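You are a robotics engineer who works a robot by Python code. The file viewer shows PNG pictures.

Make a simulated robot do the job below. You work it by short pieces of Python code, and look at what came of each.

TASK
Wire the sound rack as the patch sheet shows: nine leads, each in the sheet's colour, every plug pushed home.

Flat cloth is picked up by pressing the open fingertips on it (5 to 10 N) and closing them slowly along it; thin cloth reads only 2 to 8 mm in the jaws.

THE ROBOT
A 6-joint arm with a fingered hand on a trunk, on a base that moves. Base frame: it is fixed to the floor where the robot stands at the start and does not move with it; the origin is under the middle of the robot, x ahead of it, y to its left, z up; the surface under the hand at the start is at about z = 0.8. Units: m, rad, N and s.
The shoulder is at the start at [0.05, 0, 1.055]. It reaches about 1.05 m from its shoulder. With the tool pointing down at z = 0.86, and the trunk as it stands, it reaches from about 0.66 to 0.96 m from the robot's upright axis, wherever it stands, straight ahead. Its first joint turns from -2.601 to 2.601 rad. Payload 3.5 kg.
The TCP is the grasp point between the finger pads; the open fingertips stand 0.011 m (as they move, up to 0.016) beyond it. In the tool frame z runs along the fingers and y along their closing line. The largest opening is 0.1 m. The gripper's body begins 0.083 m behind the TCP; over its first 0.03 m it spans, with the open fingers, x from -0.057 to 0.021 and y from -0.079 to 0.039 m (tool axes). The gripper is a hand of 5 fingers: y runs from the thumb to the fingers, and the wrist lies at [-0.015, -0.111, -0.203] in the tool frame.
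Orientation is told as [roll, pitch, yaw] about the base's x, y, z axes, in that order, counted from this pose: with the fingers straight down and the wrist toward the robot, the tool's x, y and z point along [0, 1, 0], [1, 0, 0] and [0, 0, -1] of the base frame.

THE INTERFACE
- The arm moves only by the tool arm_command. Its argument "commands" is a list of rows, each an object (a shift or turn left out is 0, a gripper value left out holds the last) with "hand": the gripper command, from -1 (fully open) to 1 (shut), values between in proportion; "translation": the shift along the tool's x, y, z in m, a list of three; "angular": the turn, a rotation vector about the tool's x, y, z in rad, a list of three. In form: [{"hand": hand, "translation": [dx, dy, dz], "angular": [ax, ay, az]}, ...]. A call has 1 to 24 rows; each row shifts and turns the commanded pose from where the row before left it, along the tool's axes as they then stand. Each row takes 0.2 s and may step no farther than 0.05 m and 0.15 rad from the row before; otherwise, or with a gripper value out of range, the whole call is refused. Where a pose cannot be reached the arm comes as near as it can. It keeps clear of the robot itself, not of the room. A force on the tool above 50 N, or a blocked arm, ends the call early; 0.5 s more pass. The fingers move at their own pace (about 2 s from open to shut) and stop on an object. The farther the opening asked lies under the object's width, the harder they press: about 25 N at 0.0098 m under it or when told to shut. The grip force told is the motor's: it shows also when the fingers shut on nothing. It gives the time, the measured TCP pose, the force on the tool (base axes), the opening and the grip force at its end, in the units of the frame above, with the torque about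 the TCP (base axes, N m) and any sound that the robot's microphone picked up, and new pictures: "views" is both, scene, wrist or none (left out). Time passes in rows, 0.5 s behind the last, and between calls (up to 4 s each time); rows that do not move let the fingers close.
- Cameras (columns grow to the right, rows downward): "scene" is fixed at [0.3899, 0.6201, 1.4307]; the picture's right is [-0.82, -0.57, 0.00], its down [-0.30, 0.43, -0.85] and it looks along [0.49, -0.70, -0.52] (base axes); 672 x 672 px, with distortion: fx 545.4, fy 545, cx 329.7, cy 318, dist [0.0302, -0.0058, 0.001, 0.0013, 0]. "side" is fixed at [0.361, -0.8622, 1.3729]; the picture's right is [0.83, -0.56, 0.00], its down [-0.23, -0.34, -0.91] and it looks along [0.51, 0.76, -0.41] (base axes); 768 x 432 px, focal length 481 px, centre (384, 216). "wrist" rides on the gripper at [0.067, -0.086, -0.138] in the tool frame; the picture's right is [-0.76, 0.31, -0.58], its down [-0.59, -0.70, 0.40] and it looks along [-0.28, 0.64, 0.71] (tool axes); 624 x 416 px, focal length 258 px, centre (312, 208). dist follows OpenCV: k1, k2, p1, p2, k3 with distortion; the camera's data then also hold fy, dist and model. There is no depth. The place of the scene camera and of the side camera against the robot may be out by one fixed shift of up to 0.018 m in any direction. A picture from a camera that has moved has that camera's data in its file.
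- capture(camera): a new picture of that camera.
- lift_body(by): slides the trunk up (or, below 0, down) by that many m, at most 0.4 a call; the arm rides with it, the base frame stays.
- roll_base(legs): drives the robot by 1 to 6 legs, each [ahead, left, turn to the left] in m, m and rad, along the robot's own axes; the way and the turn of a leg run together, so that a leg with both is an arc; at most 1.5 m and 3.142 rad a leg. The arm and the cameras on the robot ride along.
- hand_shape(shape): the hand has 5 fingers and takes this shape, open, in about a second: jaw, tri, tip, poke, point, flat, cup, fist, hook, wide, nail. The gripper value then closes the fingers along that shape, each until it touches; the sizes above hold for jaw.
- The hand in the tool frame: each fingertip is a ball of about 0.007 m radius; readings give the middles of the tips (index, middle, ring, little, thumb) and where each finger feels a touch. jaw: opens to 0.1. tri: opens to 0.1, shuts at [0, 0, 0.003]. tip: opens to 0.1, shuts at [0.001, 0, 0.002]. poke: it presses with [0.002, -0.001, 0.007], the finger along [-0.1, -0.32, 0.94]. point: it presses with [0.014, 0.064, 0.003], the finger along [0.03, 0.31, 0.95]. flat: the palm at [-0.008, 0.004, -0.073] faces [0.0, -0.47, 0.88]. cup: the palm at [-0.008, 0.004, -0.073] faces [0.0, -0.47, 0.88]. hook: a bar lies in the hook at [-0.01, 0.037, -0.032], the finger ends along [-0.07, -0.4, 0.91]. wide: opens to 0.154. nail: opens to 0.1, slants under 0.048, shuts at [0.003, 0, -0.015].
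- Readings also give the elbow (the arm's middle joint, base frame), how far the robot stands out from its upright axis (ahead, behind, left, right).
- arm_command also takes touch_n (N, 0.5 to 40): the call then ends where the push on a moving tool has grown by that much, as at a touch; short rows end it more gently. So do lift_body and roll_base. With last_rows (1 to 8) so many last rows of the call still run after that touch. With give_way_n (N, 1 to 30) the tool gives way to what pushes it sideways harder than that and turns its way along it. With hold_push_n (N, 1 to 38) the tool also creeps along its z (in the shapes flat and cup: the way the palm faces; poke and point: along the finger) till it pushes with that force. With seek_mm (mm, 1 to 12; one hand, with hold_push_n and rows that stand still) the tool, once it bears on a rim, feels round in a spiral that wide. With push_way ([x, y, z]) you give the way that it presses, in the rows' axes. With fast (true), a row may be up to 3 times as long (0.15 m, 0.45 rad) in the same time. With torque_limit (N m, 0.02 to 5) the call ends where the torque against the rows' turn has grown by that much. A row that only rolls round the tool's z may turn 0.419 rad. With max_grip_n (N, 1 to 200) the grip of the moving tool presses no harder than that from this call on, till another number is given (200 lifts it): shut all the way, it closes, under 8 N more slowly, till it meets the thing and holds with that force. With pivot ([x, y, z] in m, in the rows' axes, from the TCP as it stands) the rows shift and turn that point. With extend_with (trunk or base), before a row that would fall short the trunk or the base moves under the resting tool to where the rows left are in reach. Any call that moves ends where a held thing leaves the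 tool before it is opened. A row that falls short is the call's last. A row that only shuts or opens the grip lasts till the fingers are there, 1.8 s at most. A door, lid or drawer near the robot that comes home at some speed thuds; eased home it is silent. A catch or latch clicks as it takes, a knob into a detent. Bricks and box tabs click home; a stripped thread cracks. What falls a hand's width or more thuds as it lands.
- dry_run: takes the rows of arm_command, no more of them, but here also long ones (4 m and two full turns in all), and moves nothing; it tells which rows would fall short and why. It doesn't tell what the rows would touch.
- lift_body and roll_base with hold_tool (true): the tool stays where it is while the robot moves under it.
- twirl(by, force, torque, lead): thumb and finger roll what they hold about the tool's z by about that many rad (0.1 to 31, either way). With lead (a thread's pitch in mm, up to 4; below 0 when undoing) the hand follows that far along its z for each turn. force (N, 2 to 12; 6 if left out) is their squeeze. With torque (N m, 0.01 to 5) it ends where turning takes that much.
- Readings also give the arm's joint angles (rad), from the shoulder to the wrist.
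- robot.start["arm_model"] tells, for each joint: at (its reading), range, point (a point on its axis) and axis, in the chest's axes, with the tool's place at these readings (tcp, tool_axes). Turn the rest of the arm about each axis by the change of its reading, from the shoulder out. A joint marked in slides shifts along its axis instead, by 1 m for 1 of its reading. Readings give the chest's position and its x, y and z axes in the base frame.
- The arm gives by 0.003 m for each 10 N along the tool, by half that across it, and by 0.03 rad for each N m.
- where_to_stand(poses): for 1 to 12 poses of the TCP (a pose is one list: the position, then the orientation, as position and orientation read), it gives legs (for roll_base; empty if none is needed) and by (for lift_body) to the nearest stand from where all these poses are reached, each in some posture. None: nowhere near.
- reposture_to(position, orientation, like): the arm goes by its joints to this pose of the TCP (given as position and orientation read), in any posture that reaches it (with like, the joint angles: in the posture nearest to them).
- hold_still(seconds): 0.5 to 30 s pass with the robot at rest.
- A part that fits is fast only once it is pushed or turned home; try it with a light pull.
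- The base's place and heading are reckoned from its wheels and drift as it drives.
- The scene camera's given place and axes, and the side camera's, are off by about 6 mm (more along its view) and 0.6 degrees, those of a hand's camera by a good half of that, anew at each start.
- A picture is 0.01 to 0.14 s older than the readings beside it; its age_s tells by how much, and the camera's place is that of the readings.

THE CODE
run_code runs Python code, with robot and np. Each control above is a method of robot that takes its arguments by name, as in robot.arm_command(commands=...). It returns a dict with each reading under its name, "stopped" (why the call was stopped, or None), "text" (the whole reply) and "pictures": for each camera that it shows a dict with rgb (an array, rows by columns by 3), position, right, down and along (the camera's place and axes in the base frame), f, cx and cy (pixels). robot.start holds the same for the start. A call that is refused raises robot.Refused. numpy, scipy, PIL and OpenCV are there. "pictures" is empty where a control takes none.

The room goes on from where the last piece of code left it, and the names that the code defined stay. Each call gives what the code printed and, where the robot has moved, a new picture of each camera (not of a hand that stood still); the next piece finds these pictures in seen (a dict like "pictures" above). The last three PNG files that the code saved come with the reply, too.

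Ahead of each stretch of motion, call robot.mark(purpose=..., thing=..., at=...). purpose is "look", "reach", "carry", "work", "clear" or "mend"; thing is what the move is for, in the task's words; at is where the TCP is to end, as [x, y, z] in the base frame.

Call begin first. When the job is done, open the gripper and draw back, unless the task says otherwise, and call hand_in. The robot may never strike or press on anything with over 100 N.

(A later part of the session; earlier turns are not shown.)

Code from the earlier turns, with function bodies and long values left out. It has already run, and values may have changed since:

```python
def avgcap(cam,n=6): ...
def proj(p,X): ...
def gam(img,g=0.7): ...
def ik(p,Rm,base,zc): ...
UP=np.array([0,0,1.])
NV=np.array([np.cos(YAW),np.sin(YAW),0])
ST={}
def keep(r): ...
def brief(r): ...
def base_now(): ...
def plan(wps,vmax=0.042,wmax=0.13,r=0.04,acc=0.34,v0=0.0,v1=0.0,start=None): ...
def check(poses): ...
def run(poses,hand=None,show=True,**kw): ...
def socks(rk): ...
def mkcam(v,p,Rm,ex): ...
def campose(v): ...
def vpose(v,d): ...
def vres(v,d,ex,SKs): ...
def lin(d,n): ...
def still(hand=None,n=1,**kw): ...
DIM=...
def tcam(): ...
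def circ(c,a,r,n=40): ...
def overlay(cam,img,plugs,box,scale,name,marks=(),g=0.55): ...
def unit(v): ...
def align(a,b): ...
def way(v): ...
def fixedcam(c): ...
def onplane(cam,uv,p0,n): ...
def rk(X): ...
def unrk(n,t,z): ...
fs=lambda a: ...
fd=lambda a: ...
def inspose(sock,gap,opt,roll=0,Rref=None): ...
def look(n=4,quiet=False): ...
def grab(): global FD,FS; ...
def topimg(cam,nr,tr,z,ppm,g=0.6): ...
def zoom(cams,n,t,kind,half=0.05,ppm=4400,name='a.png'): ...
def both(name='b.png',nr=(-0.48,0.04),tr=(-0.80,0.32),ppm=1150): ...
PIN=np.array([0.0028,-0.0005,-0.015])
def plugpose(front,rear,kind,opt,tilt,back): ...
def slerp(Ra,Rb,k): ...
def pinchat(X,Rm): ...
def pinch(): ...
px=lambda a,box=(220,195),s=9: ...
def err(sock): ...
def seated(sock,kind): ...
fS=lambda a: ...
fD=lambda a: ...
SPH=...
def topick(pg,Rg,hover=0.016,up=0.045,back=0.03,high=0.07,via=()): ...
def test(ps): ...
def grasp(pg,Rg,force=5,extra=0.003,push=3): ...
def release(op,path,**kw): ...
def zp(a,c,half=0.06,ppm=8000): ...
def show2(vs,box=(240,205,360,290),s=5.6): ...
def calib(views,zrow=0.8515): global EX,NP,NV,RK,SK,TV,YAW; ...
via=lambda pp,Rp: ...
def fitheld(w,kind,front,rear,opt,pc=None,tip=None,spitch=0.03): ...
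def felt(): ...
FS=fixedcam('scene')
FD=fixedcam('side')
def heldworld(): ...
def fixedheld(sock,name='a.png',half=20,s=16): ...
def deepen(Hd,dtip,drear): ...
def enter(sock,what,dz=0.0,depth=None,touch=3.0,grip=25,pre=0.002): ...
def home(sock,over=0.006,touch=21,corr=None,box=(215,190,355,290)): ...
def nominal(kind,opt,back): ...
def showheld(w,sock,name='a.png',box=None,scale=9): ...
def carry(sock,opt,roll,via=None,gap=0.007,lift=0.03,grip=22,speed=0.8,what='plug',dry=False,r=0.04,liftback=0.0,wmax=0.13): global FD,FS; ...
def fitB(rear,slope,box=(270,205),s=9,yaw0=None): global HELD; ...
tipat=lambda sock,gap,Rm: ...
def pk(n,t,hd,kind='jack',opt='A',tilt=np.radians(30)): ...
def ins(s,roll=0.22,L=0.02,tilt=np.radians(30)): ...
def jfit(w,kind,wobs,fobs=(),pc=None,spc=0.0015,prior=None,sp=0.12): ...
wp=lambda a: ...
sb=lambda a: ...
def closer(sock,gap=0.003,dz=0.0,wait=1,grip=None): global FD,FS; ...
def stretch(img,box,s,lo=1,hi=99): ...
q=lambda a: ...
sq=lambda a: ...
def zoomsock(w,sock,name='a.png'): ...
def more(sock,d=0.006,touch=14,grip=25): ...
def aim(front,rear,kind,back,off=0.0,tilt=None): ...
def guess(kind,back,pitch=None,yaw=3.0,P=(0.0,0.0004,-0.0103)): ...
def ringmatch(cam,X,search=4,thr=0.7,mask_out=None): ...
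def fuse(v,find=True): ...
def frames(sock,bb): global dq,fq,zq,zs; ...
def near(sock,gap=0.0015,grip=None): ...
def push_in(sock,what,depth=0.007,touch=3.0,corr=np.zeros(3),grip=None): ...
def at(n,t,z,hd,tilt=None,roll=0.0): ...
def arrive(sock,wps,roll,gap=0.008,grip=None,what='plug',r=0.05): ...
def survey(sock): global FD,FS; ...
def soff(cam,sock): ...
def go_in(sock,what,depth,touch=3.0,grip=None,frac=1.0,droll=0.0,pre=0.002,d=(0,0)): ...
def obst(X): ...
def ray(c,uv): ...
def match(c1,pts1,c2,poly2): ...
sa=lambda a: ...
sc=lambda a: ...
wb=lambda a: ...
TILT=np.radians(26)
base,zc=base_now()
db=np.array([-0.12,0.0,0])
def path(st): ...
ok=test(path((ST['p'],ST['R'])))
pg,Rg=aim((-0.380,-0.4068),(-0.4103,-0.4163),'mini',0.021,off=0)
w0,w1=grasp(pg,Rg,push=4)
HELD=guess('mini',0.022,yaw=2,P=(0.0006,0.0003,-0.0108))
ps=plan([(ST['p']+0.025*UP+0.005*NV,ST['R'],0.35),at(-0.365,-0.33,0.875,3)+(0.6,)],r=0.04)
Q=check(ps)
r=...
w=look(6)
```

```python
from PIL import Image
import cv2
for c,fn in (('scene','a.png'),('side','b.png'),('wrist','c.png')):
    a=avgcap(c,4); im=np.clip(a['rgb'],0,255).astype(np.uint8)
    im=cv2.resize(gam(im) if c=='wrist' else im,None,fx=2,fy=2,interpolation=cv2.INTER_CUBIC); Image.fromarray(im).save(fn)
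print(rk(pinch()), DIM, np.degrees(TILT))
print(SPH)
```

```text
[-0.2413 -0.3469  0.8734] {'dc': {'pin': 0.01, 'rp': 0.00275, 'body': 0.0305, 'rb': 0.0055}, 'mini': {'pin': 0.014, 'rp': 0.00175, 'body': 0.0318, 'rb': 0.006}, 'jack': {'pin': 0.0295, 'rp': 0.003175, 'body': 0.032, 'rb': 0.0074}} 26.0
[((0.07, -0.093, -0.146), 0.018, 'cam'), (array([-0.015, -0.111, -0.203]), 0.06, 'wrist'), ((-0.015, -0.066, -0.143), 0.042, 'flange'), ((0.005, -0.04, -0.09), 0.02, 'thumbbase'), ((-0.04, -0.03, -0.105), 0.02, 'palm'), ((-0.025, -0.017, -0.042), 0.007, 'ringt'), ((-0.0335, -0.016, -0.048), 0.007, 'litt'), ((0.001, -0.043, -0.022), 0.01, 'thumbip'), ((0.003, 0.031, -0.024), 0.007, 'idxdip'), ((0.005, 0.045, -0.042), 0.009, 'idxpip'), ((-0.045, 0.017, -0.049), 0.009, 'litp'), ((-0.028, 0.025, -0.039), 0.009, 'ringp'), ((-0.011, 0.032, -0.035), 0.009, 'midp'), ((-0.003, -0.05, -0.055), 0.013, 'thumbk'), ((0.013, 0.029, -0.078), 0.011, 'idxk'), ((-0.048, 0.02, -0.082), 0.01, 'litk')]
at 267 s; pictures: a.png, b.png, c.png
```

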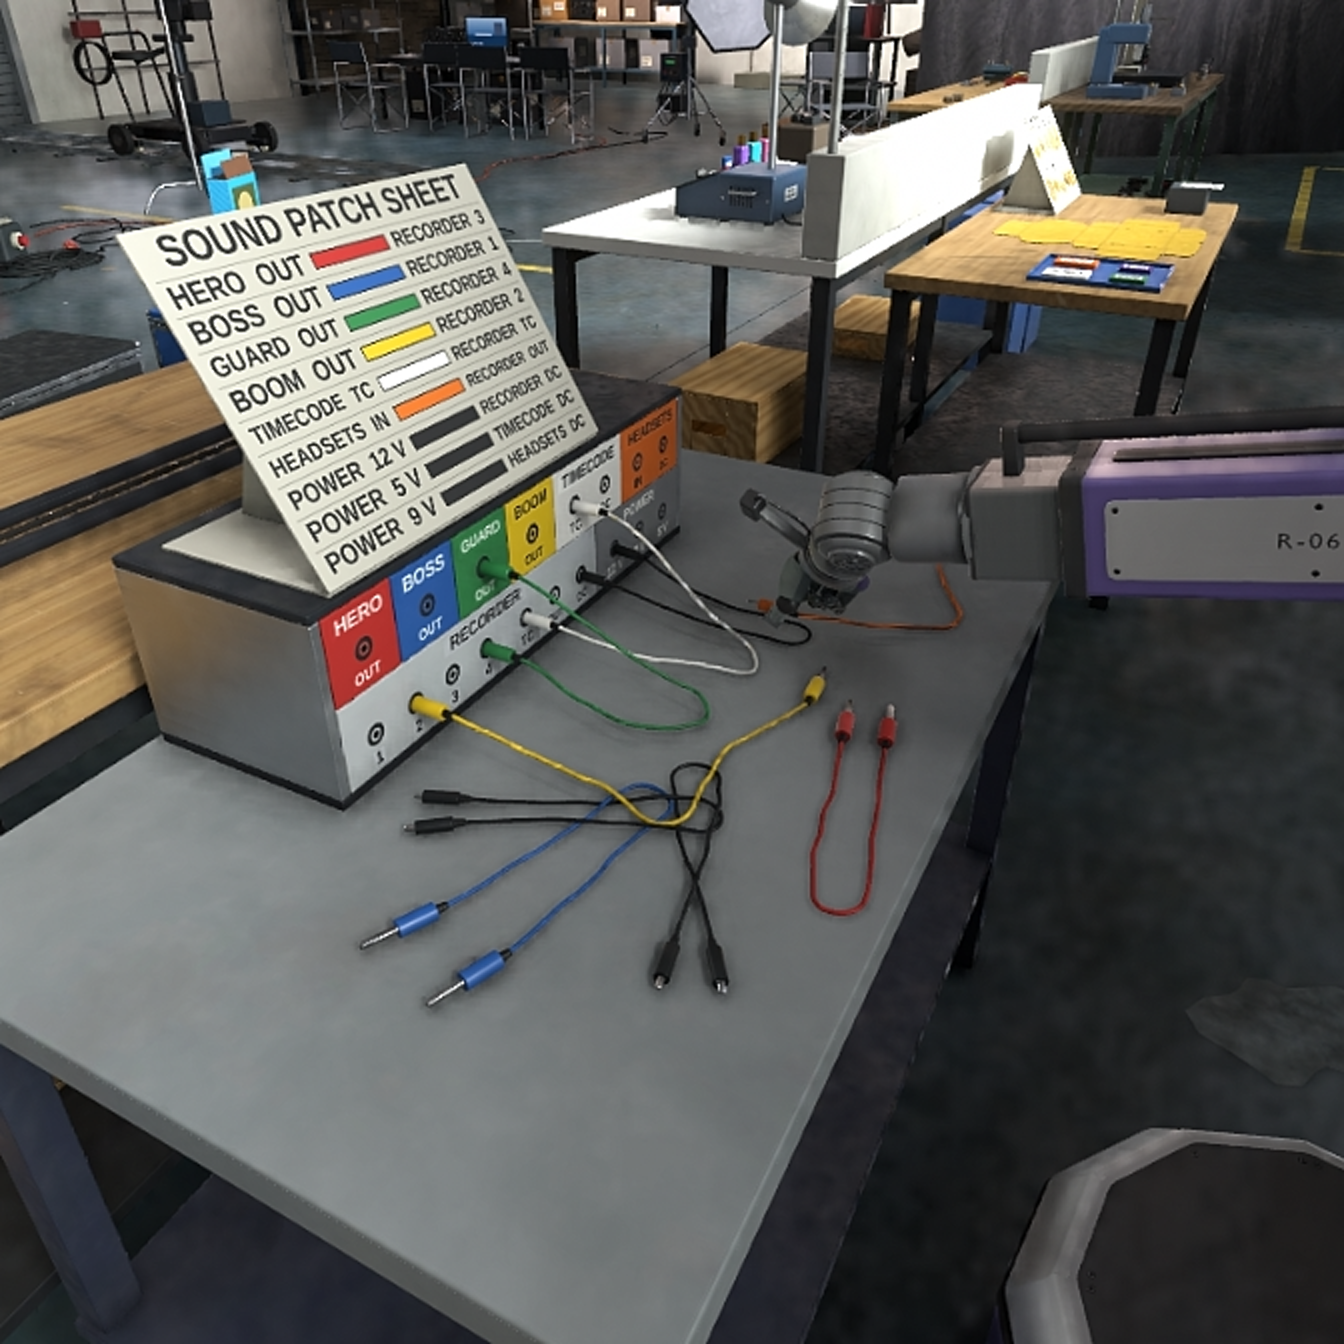

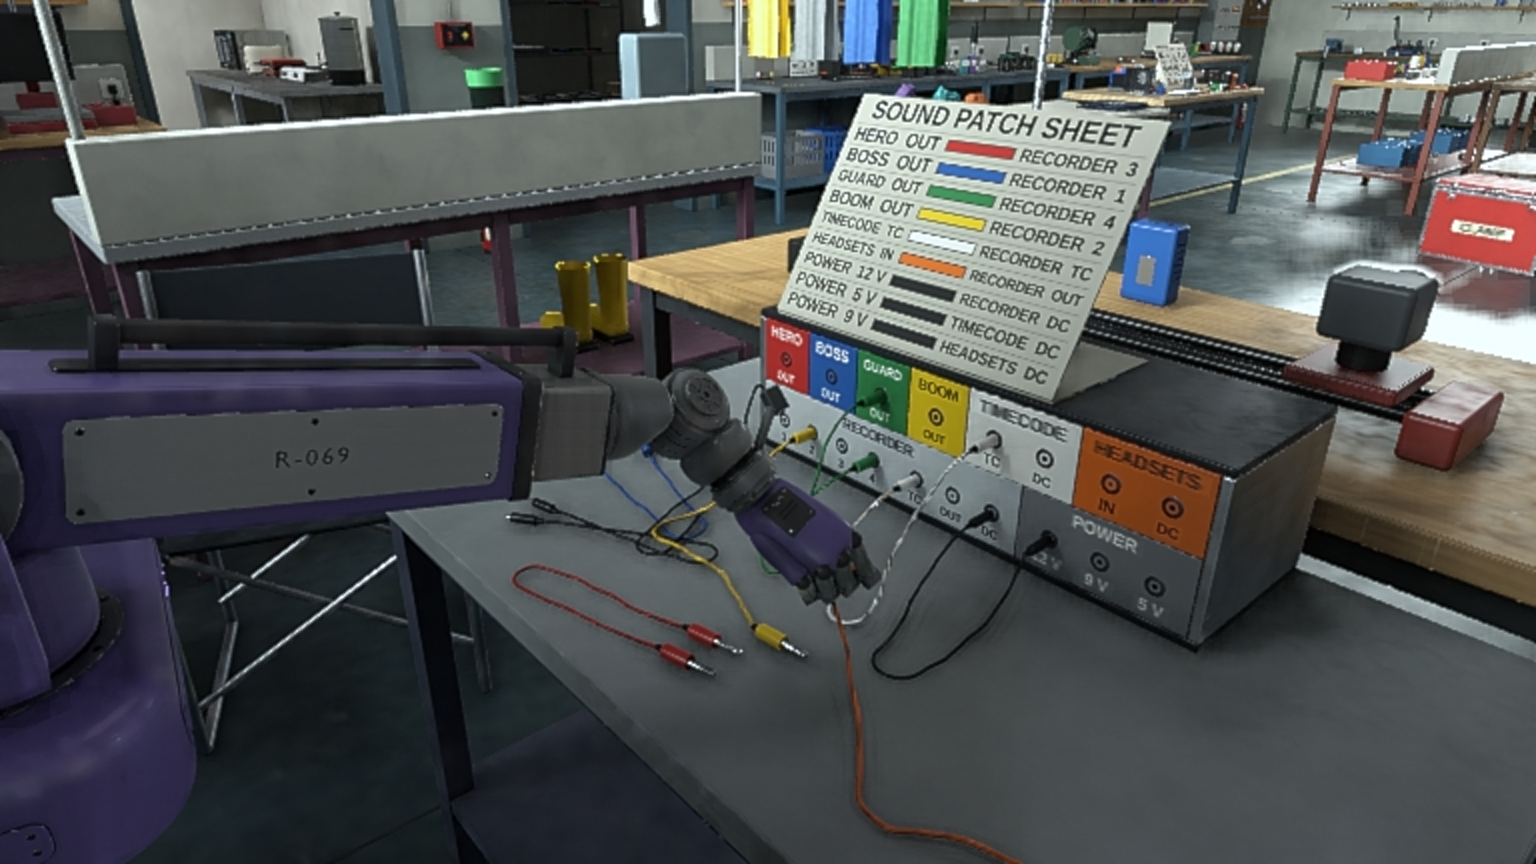

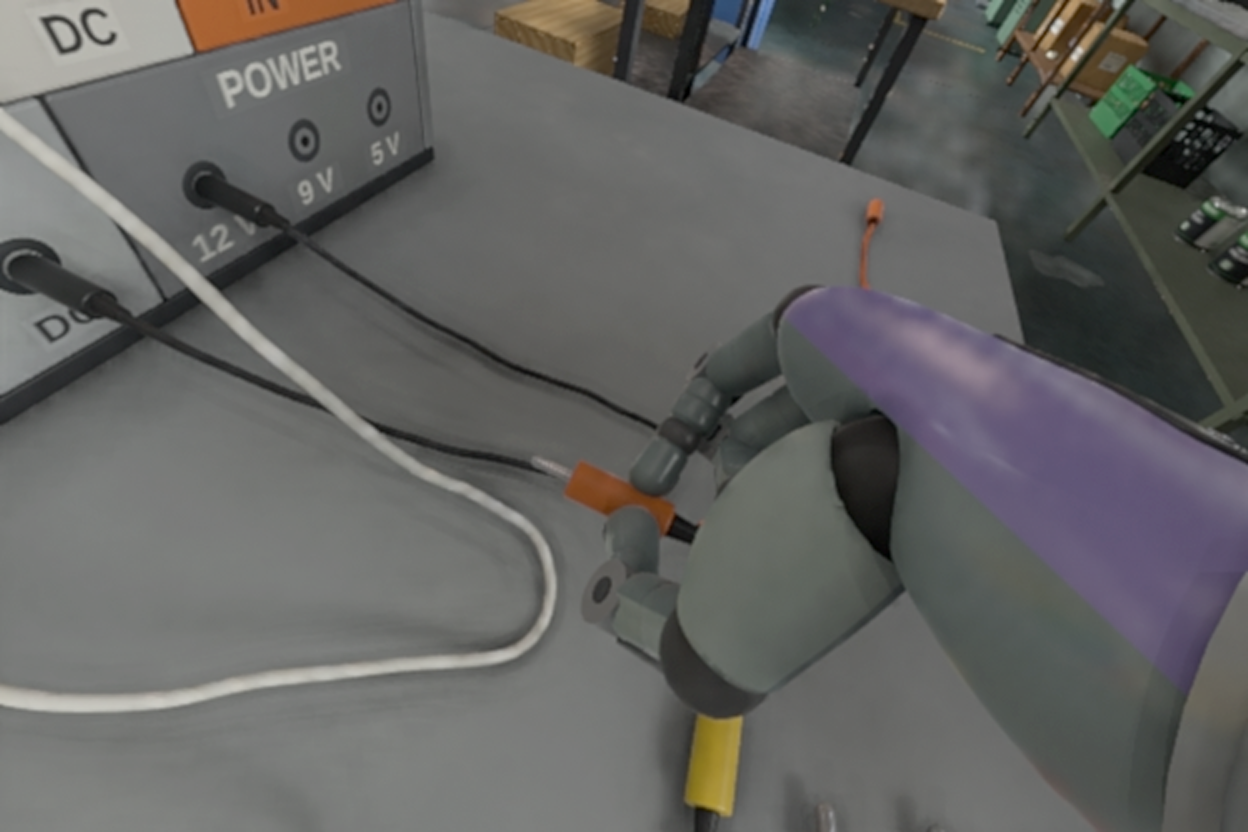

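```python
def curve3(c1,pts1,c2,pts2):
    # match points of curve 1 to the polyline of curve 2
    P2=np.array(pts2,float); s=np.linspace(0,len(P2)-1,200); Q=np.stack([np.interp(s,np.arange(len(P2)),P2[:,k]) for k in range(2)],1)
    out=[]
    for u in pts1:
        o1=np.array(c1['position']); d1=ray(c1,np.array(u,float)); 
        if isinstance(d1,tuple): d1=d1[1]
        d1=unit(np.ravel(d1)); L=np.linspace(0.1,1.5,1400); X=o1+L[:,None]*d1; X=X[X[:,2]>0.795]
        uv=proj(c2,X); D=np.linalg.norm(uv[:,None]-Q[None],axis=2).min(1); i=D.argmin(); out.append(X[i])
    return np.array(out)
WU=curve3(FS,np.array([(606,513),(630,528),(650,548),(690,595),(715,620),(735,635),(757,662)])/2-0.25,FD,np.array([(975,452),(935,495),(905,555),(880,600),(850,622),(830,612)])/2-0.25)
print(np.array([rk(x) for x in WU]))
```

```text
[[-0.0371 -0.3409  0.9376]
 [-0.0656 -0.3423  0.9256]
 [-0.0911 -0.3398  0.9088]
 [-0.1372 -0.344   0.8617]
 [-0.1655 -0.3481  0.8363]
 [-0.188  -0.3516  0.822 ]
 [-0.2233 -0.3315  0.8094]]
at 267 s; pictures: none, as the robot has not moved
```

```python
def dense(P,n=80):
    P=np.array(P); s=np.linspace(0,len(P)-1,n); return np.stack([np.interp(s,np.arange(len(P)),P[:,k]) for k in range(3)],1)
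WUd=dense(WU)
def cordclear(poses,C):
    best=(9,)
    for i,(p,R_) in enumerate(poses):
        for c,rr,nm in SPH+[((0,0,-0.012),0.016,'tips')]:
            d=np.linalg.norm(C-(p+R_@np.array(c)),axis=1).min()-rr
            if d<best[0]: best=(round(d,4),nm,i)
    return best
for roll in (0.1,0.18,0.24,0.3):
    ps=[inspose('R_OUT',g,'A',roll) for g in (0.03,0.008,-0.016)]
    print(roll,cordclear(ps,WUd)); check(ps)
roll=0.22
wps=[at(-0.215,-0.29,0.885,2,roll=0.08),at(-0.15,-0.272,0.878,0,roll=0.18),at(-0.095,-0.276,0.862,0,roll=roll)]
pp,Rp=inspose('R_OUT',0.008,'A',roll)
ps=plan(wps+[(pp-0.02*NV,Rp,0.8),(pp,Rp,0.35)],r=0.05); check(ps)
for q in ps: print(rk(q[0]+q[1]@PIN).round(3),cordclear([q],WUd), round(np.linalg.norm(WUd-(q[0]+q[1]@HELD['tip']),axis=1).min(),3))
```

```text
0.1 (np.float64(0.0038), 'idxk', 0)
3 rows; clear {'rack': (0.005, 'cam'), 'sheet': (0.007, 'cam'), 'table': (0.05, 'ringp'), 'plugs': (0.003, 'thumbip')} slide 0.226..0.271 q5 -1.09..-1.08 |q4| 0.65 |q6| 2.00 dq 0.02
0.18 (np.float64(-0.0009), 'idxk', 0)
3 rows; clear {'rack': (0.008, 'cam'), 'sheet': (0.01, 'cam'), 'table': (0.048, 'ringp'), 'plugs': (0.006, 'thumbip')} slide 0.224..0.269 q5 -1.07..-1.06 |q4| 0.56 |q6| 1.96 dq 0.02
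0.24 (np.float64(-0.0033), 'idxk', 0)
3 rows; clear {'rack': (0.011, 'cam'), 'sheet': (0.012, 'cam'), 'table': (0.046, 'ringp'), 'plugs': (0.003, 'idxpip')} slide 0.223..0.268 q5 -1.06..-1.06 |q4| 0.49 |q6| 1.93 dq 0.02
0.3 (np.float64(-0.0036), 'idxk', 0)
3 rows; clear {'rack': (0.013, 'cam'), 'sheet': (0.013, 'cam'), 'table': (0.044, 'ringp'), 'plugs': (-0.0, 'idxpip')} slide 0.222..0.267 q5 -1.06..-1.05 |q4| 0.42 |q6| 1.91 dq 0.02
9 rows; clear {'rack': (0.03, 'cam'), 'sheet': (0.033, 'cam'), 'table': (0.046, 'ringp'), 'plugs': (0.005, 'idxpip')} slide 0.054..0.245 q5 -1.12..-1.03 |q4| 0.74 |q6| 2.02 dq 0.06
[-0.237 -0.338  0.875] (np.float64(0.0475), 'tips', 0) 0.049
[-0.227 -0.317  0.88 ] (np.float64(0.0514), 'tips', 0) 0.055
[-0.203 -0.29   0.883] (np.float64(0.0633), 'idxdip', 0) 0.063
[-0.165 -0.277  0.879] (np.float64(0.0439), 'idxdip', 0) 0.065
[-0.125 -0.274  0.871] (np.float64(0.0161), 'idxpip', 0) 0.074
[-0.09  -0.279  0.861] (np.float64(0.0118), 'idxpip', 0) 0.087
[-0.068 -0.288  0.857] (np.float64(-0.0009), 'idxk', 0) 0.096
[-0.054 -0.29   0.856] (np.float64(0.0023), 'idxk', 0) 0.101
[-0.044 -0.29   0.856] (np.float64(0.0072), 'idxk', 0) 0.104
at 267 s; pictures: none, as the robot has not moved
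```

```python
roll=0.2
wps=[at(-0.21,-0.295,0.885,2,roll=0.08),at(-0.15,-0.274,0.876,0,roll=0.17),at(-0.095,-0.278,0.862,0,roll=roll)]
w=arrive('R_OUT',wps,roll,gap=0.008,grip=22,what="orange lead's first plug")
print(felt())
```

```text
11 rows; clear {'rack': (0.008, 'cam'), 'sheet': (0.009, 'cam'), 'table': (0.047, 'ringp'), 'plugs': (0.005, 'idxpip')} slide 0.054..0.271 q5 -1.11..-1.03 |q4| 0.74 |q6| 2.02 dq 0.06
time: 270.0 | position: [1.0481, -0.1657, 0.8424] | orientation: [0.462, 0.203, -1.414] | contact_force: [-0.2, -0.8, -0.4] | wrist_torque: [0.01, 0.01, -0.03] | opening: 0.0021 | finger_force: 21.7 | fingertips: [[0.005, 0.0073, -0.0159], [-0.0081, -0.0165, -0.0491], [-0.0229, -0.019, -0.0551], [-0.0317, -0.0168, -0.0621], [0.0036, -0.0116, -0.0135]] | touch: [[0.0027, 0.0052, -0.011], -, -, -, [0.004, -0.007, -0.0098]] | joint angles: [-0.161, 1.408, 0.0, 0.244, -0.532, -1.065, 1.948] | joints allow a turn about the tool's z of: [1.047, -1.047]
   off target mm [2.  0.6 0.5] rad [ 0.003 -0.001  0.001]
look: socks ['BOOM', 'R_OUT', 'P5'] d [-1.3 -1.6  0.1  2.2 -0.5 -0.9] res [0.16 0.77 0.12]
tip-socket (n,t,z) mm [-7.5 -1.   0.7] axis t,z deg [-0.   0.1]
[ 0.0034 -0.0009 -0.0104]
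at 270 s; pictures: scene, wrist, side, a.png, b.png, c.png
```

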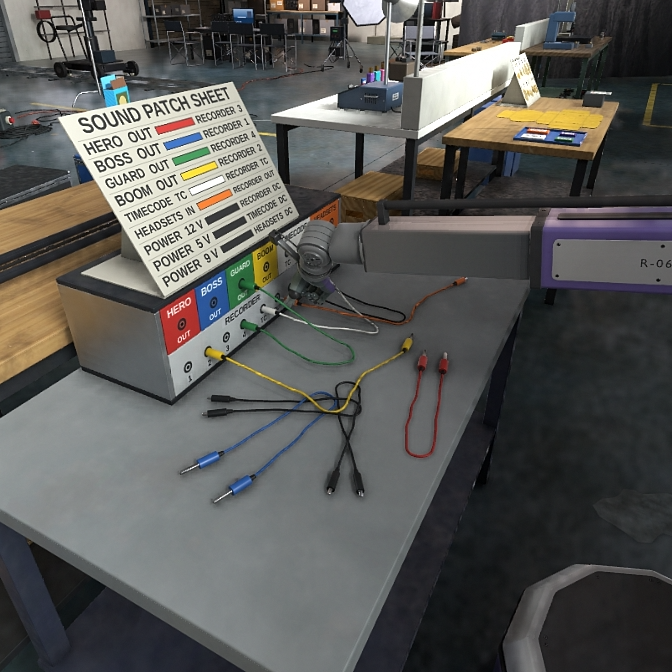

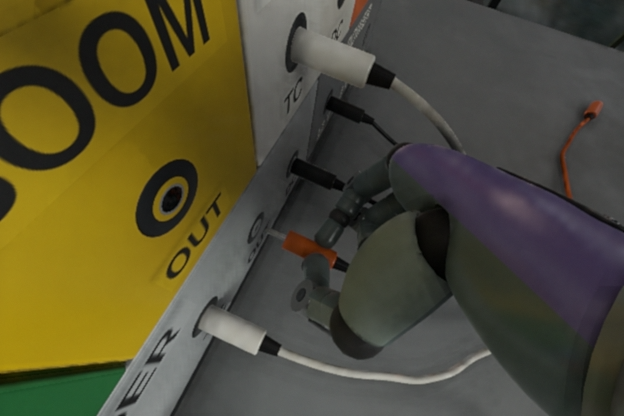

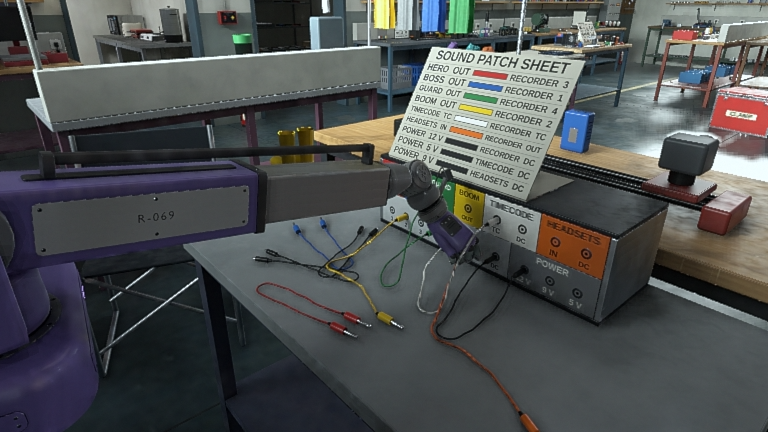

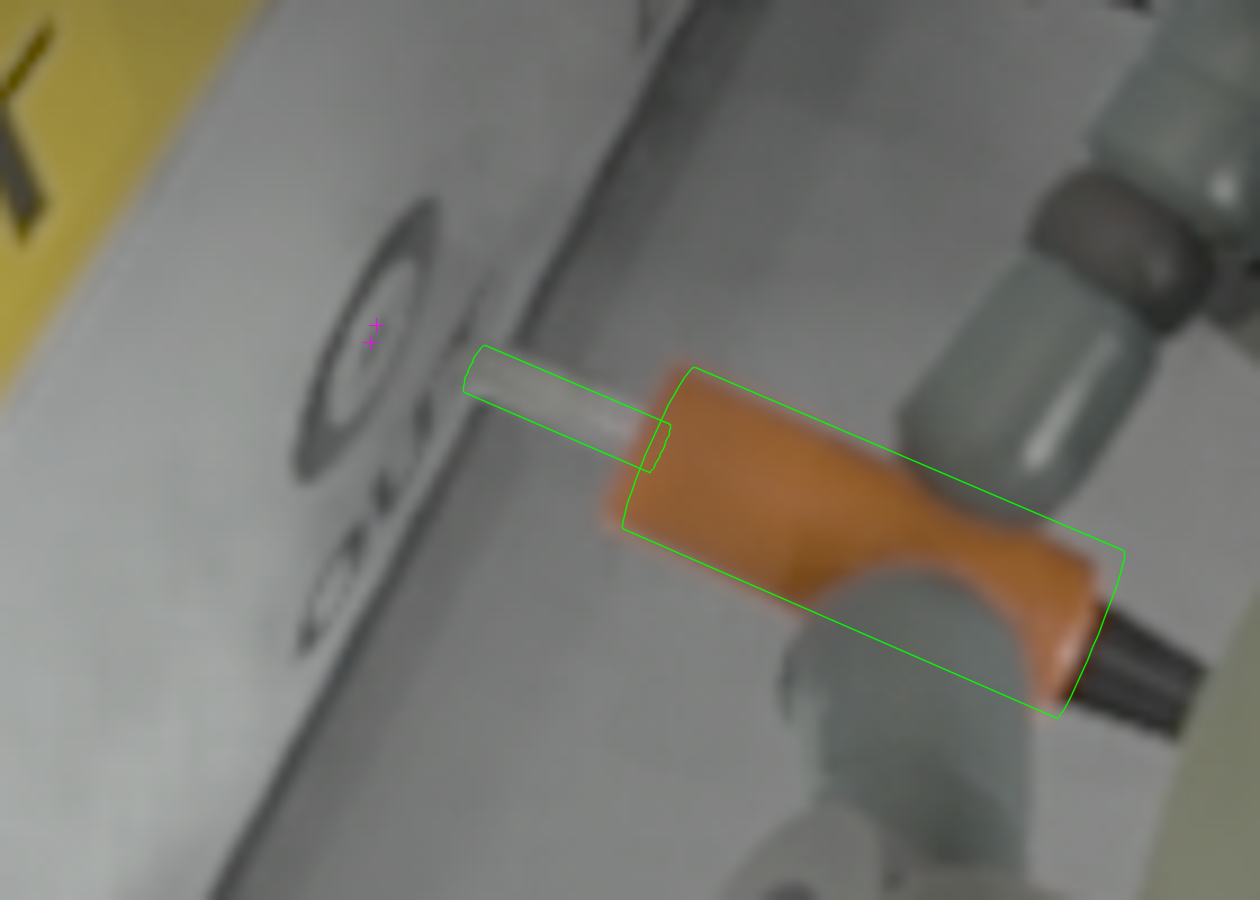

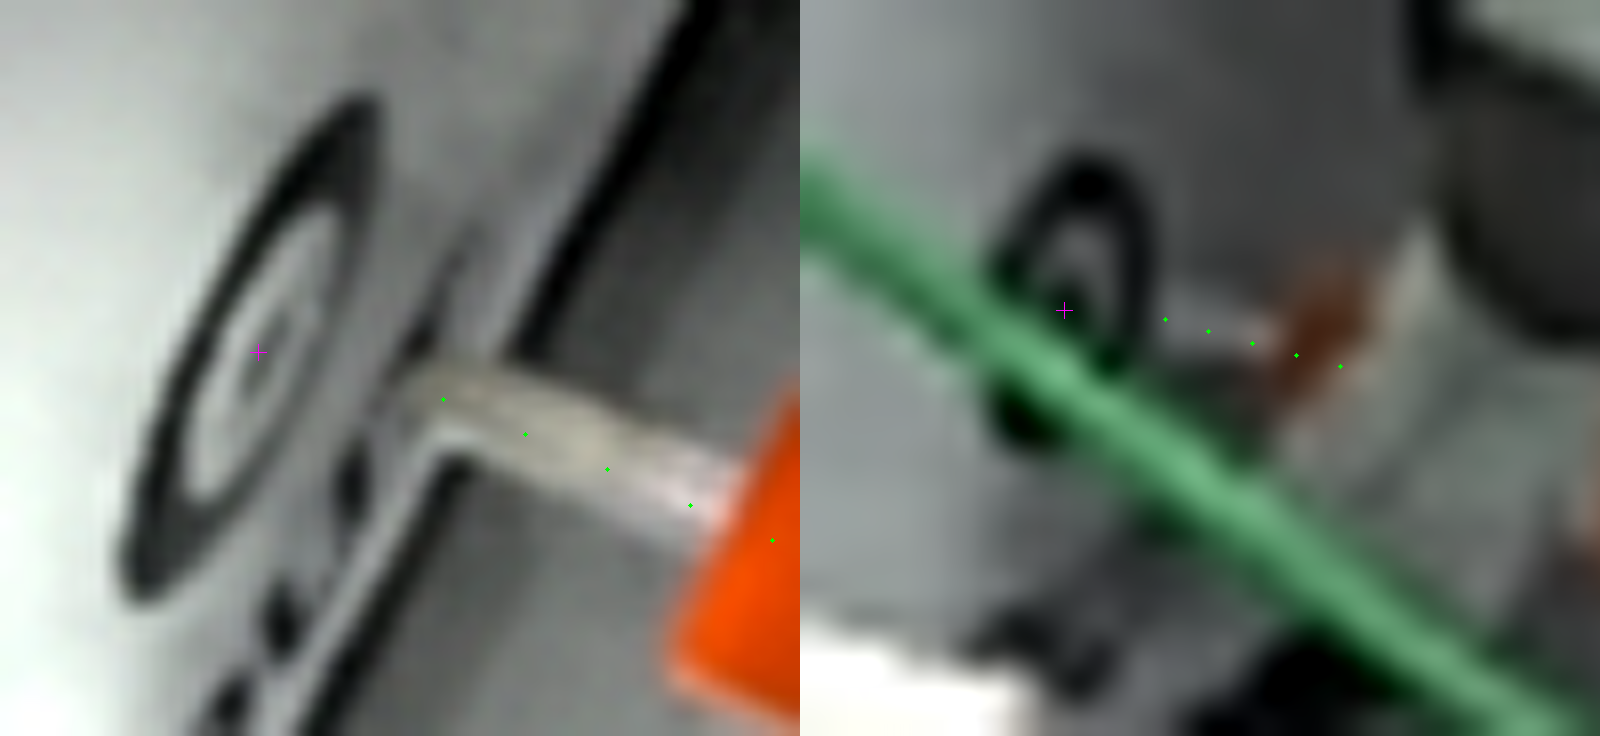

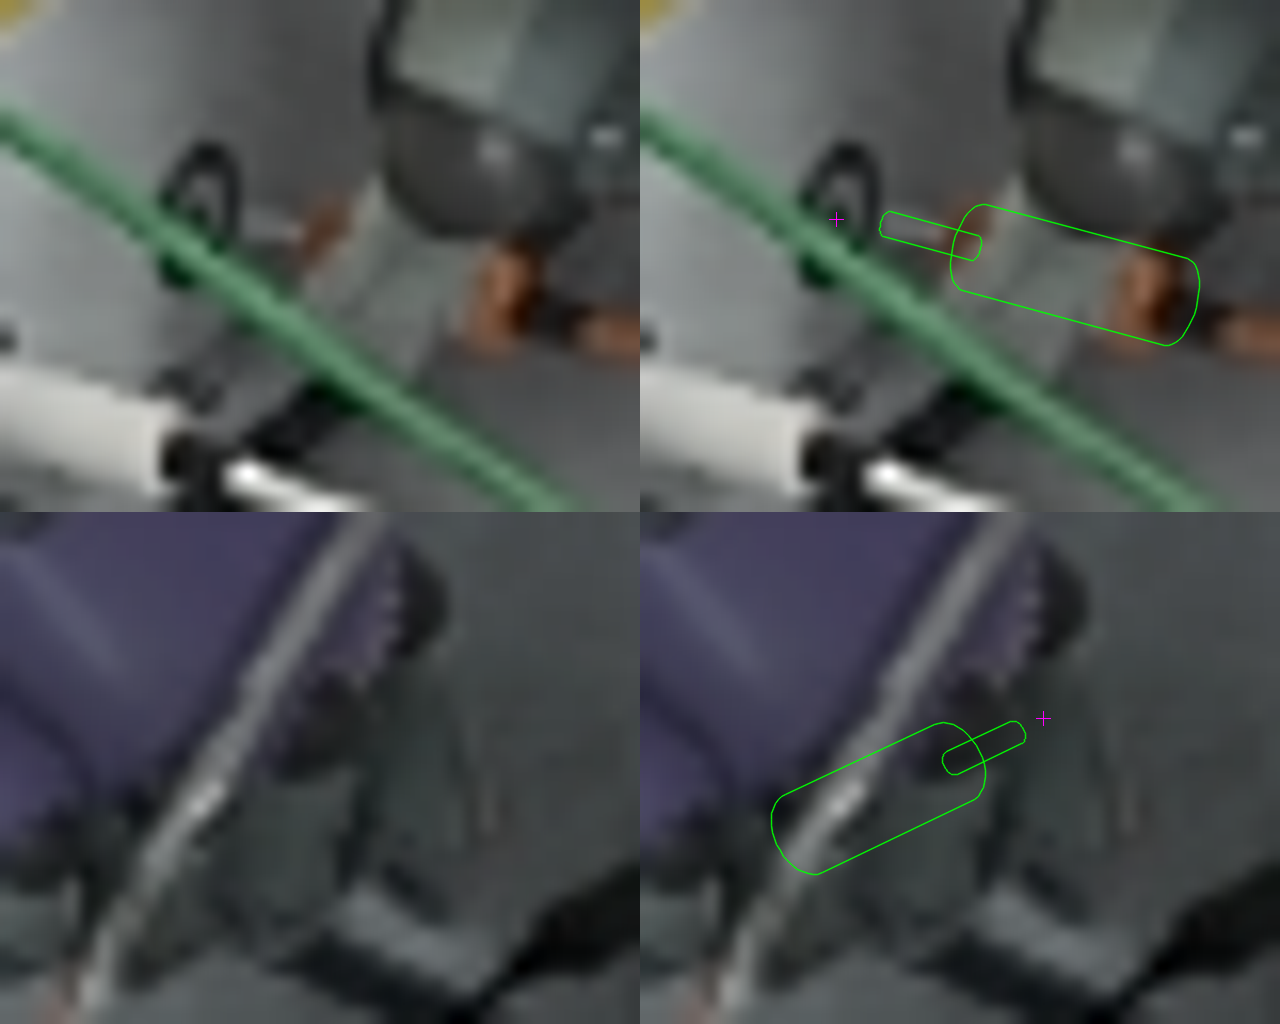

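```python
off=zs((1064,310))-zs((1063,302)); print(off)
Hn=jfit(w,'mini',[('front',wp((641,438)),0.35),('rear',wp((1068,632)),0.8),('axis',zq((520,430)),0.25),('axis',zq((690,499)),0.25),('tip',zq((422,392)),0.8)],
  [(FS,'axis',zs((1200,316))+off,0.35),(FS,'axis',zs((1250,332))+off,0.35),(FS,'rear',fq((518,298))+off,0.8)],pc=felt(),spc=0.003)
HELD=Hn; showheld(w,'R_OUT'); bb=zoomsock(w,'R_OUT','b.png'); fixedheld('R_OUT','c.png')
```

```text
[0.0312 0.25  ]
res [-0.1  0.2  0.1 -0.3 -0.1  0.1  0.4  0.4 -0.4 -0.7  0.8 -0.6 -0.9  0.3  0.1  0.5 -0.4] 
 axis at pinch [  0.9  -0.2 -11.2] behind front 23.3 pitch 26.7 yaw 3.1
tip-socket (n,t,z) mm [-6.2 -1.2  0.7] axis t,z deg [-0.9 -0.7]
at 270 s; pictures: a.png, b.png, c.png
```

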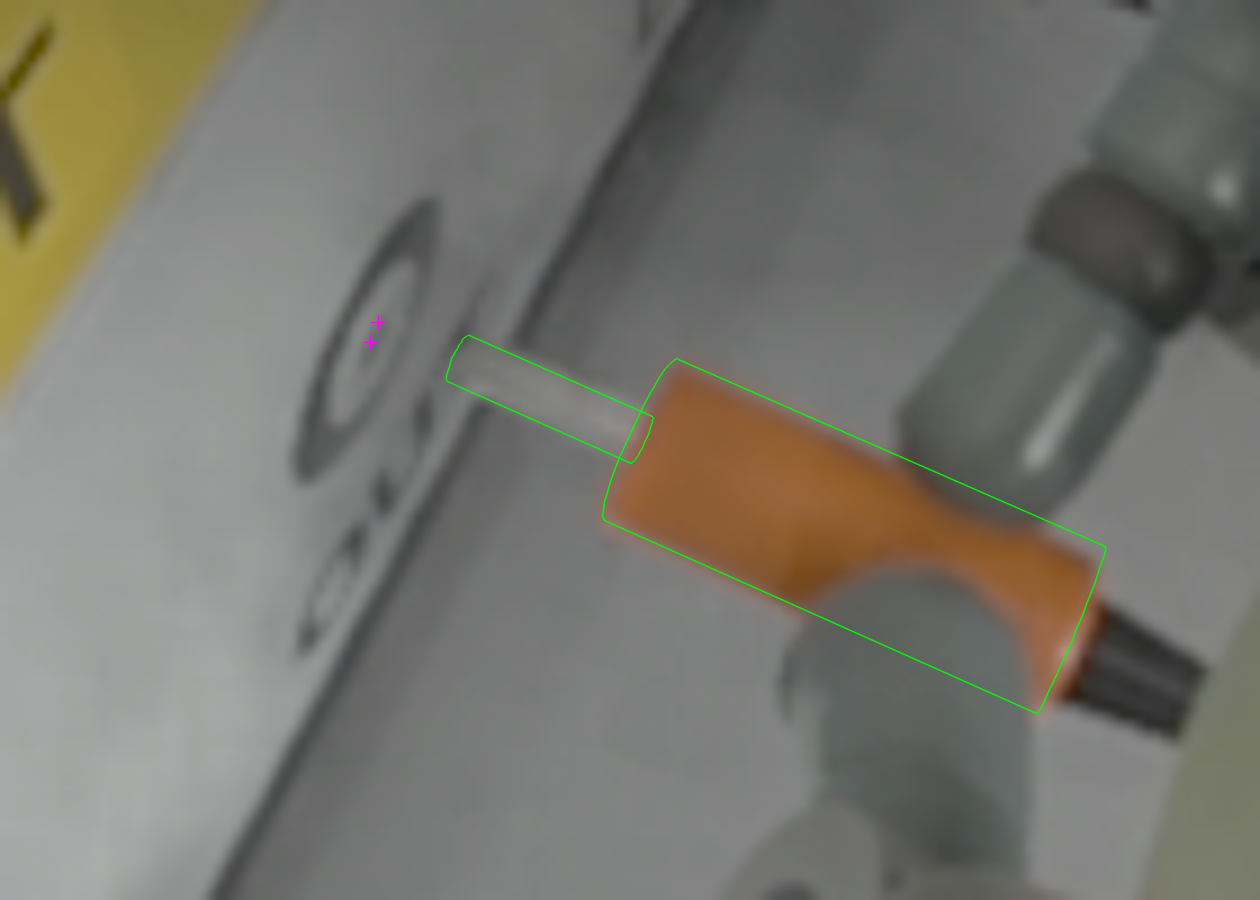

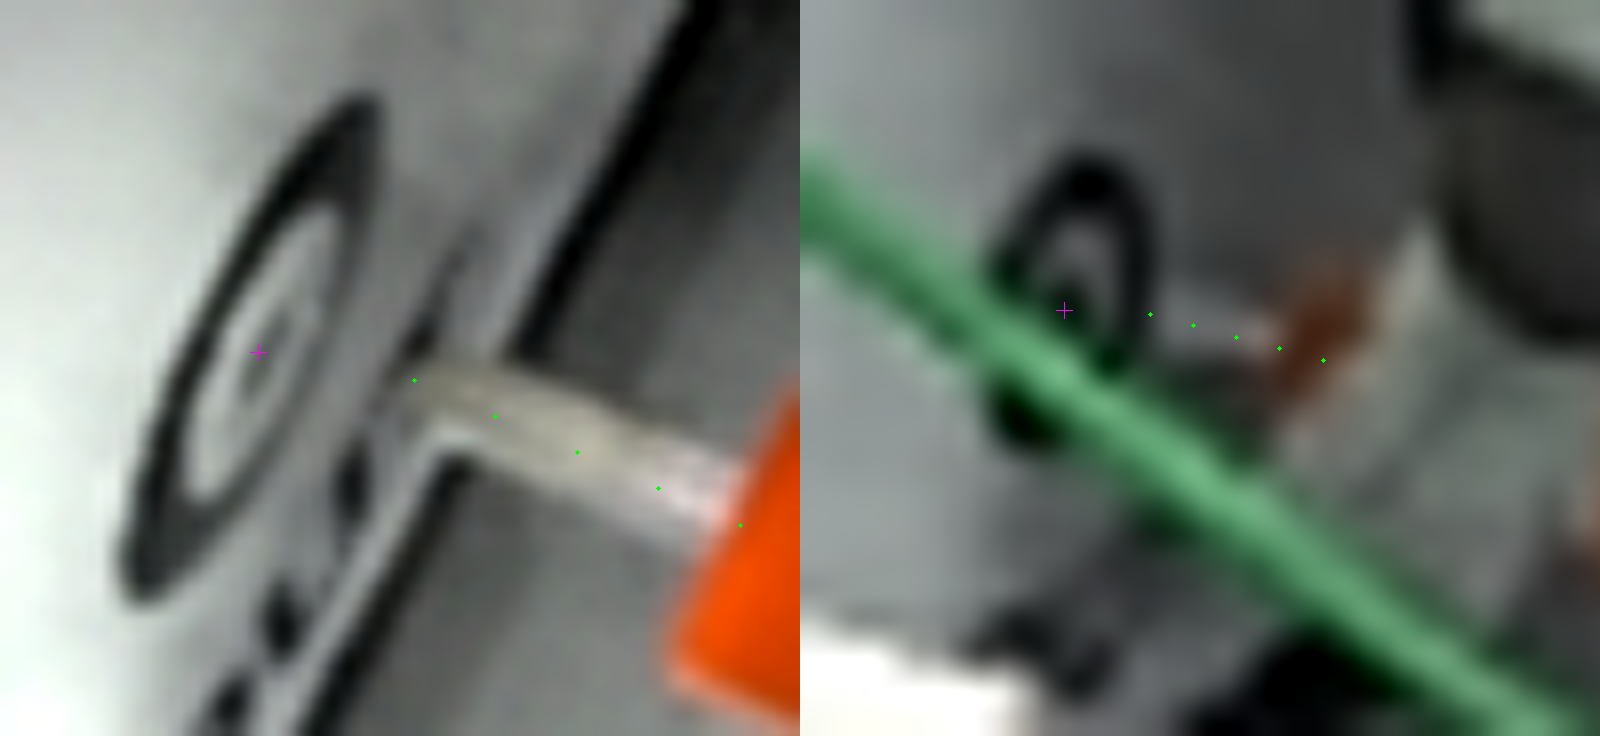

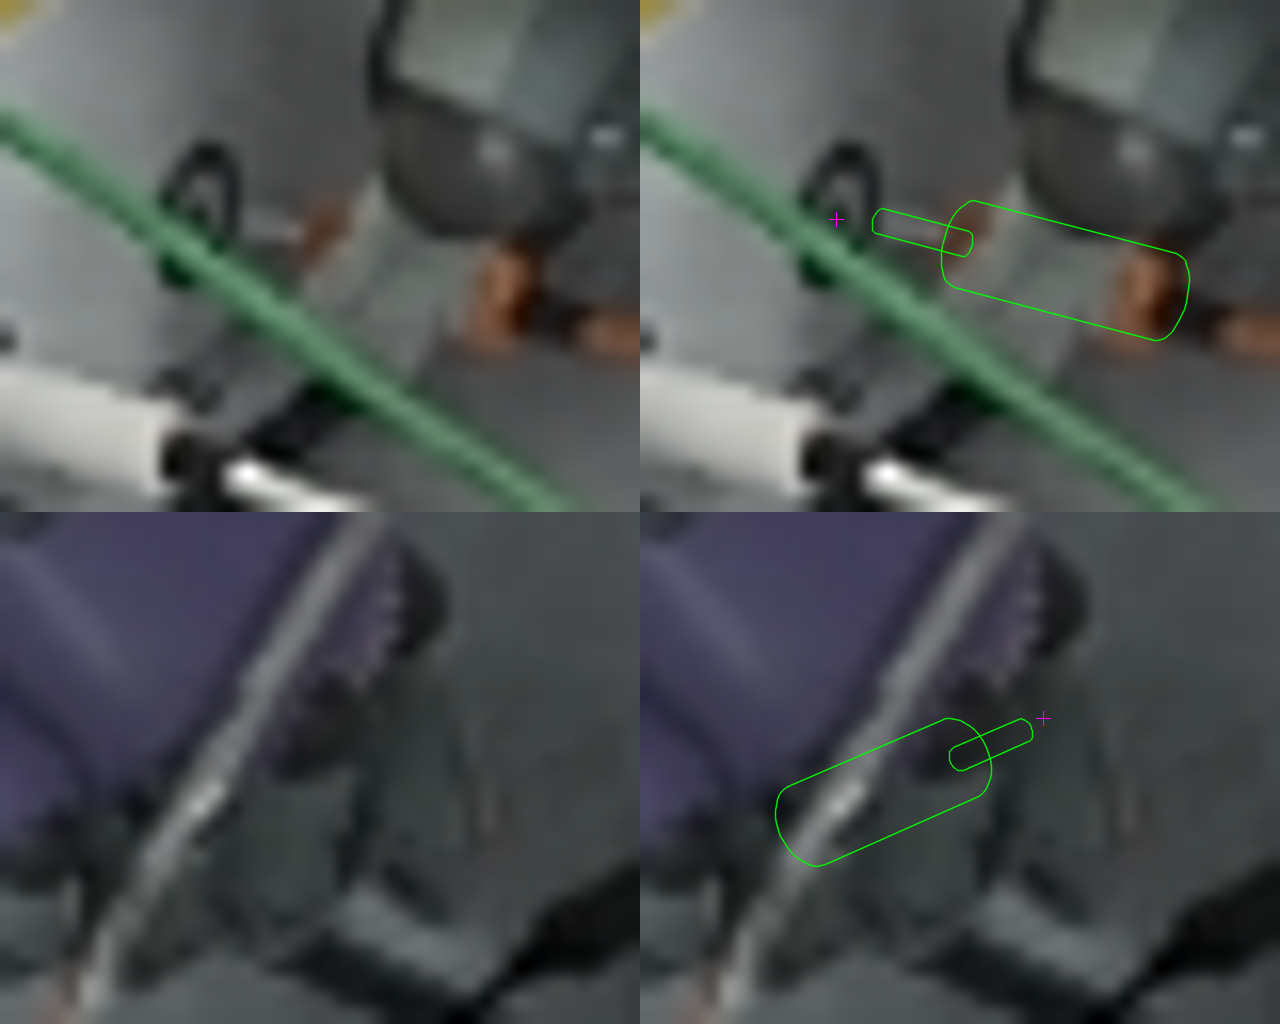

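```python
w,e,r=go_in('R_OUT',"orange lead's first plug",0.006,touch=3.0)
bb=zoomsock(w,'R_OUT','b.png')
```

```text
8 rows; clear {'rack': (0.011, 'cam'), 'sheet': (0.013, 'cam'), 'table': (0.046, 'ringp'), 'plugs': (0.004, 'idxpip')} slide 0.244..0.265 q5 -1.05..-1.04 |q4| 0.53 |q6| 1.94 dq 0.01
time: 272.1 | position: [1.0574, -0.1641, 0.8422] | orientation: [0.475, 0.198, -1.398] | contact_force: [0.6, -0.6, -0.7] | wrist_torque: [0.0, 0.01, -0.01] | opening: 0.0015 | finger_force: 22.1 | fingertips: [[0.0053, 0.0066, -0.0167], [-0.0081, -0.0165, -0.0491], [-0.0229, -0.019, -0.0551], [-0.0317, -0.0168, -0.0621], [0.0025, -0.011, -0.0147]] | touch: [[0.0029, 0.0044, -0.011], -, -, -, [0.0032, -0.0076, -0.0111]] | joint angles: [-0.161, 1.407, 0.0, 0.253, -0.536, -1.045, 1.944] | joints allow a turn about the tool's z of: [0.873, -1.047] | stopped in row 7: the force on the tool changed by as much as was asked; the commanded pose now lies on the row's line, as far along as the tool got
   off target mm [-1.4  1.   0.8] rad [-0.007  0.    -0.002]
look: socks ['BOOM'] d [-0.1 -1.6  0.   1.1  0.9 -0.7] res [0.02]
entered [ 4.4 -0.4  0.7]
tip-socket (n,t,z) mm [ 4.4 -0.4  0.7] axis t,z deg [-0.2 -0.1]
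at 272 s; pictures: scene, wrist, side, a.png, b.png
```

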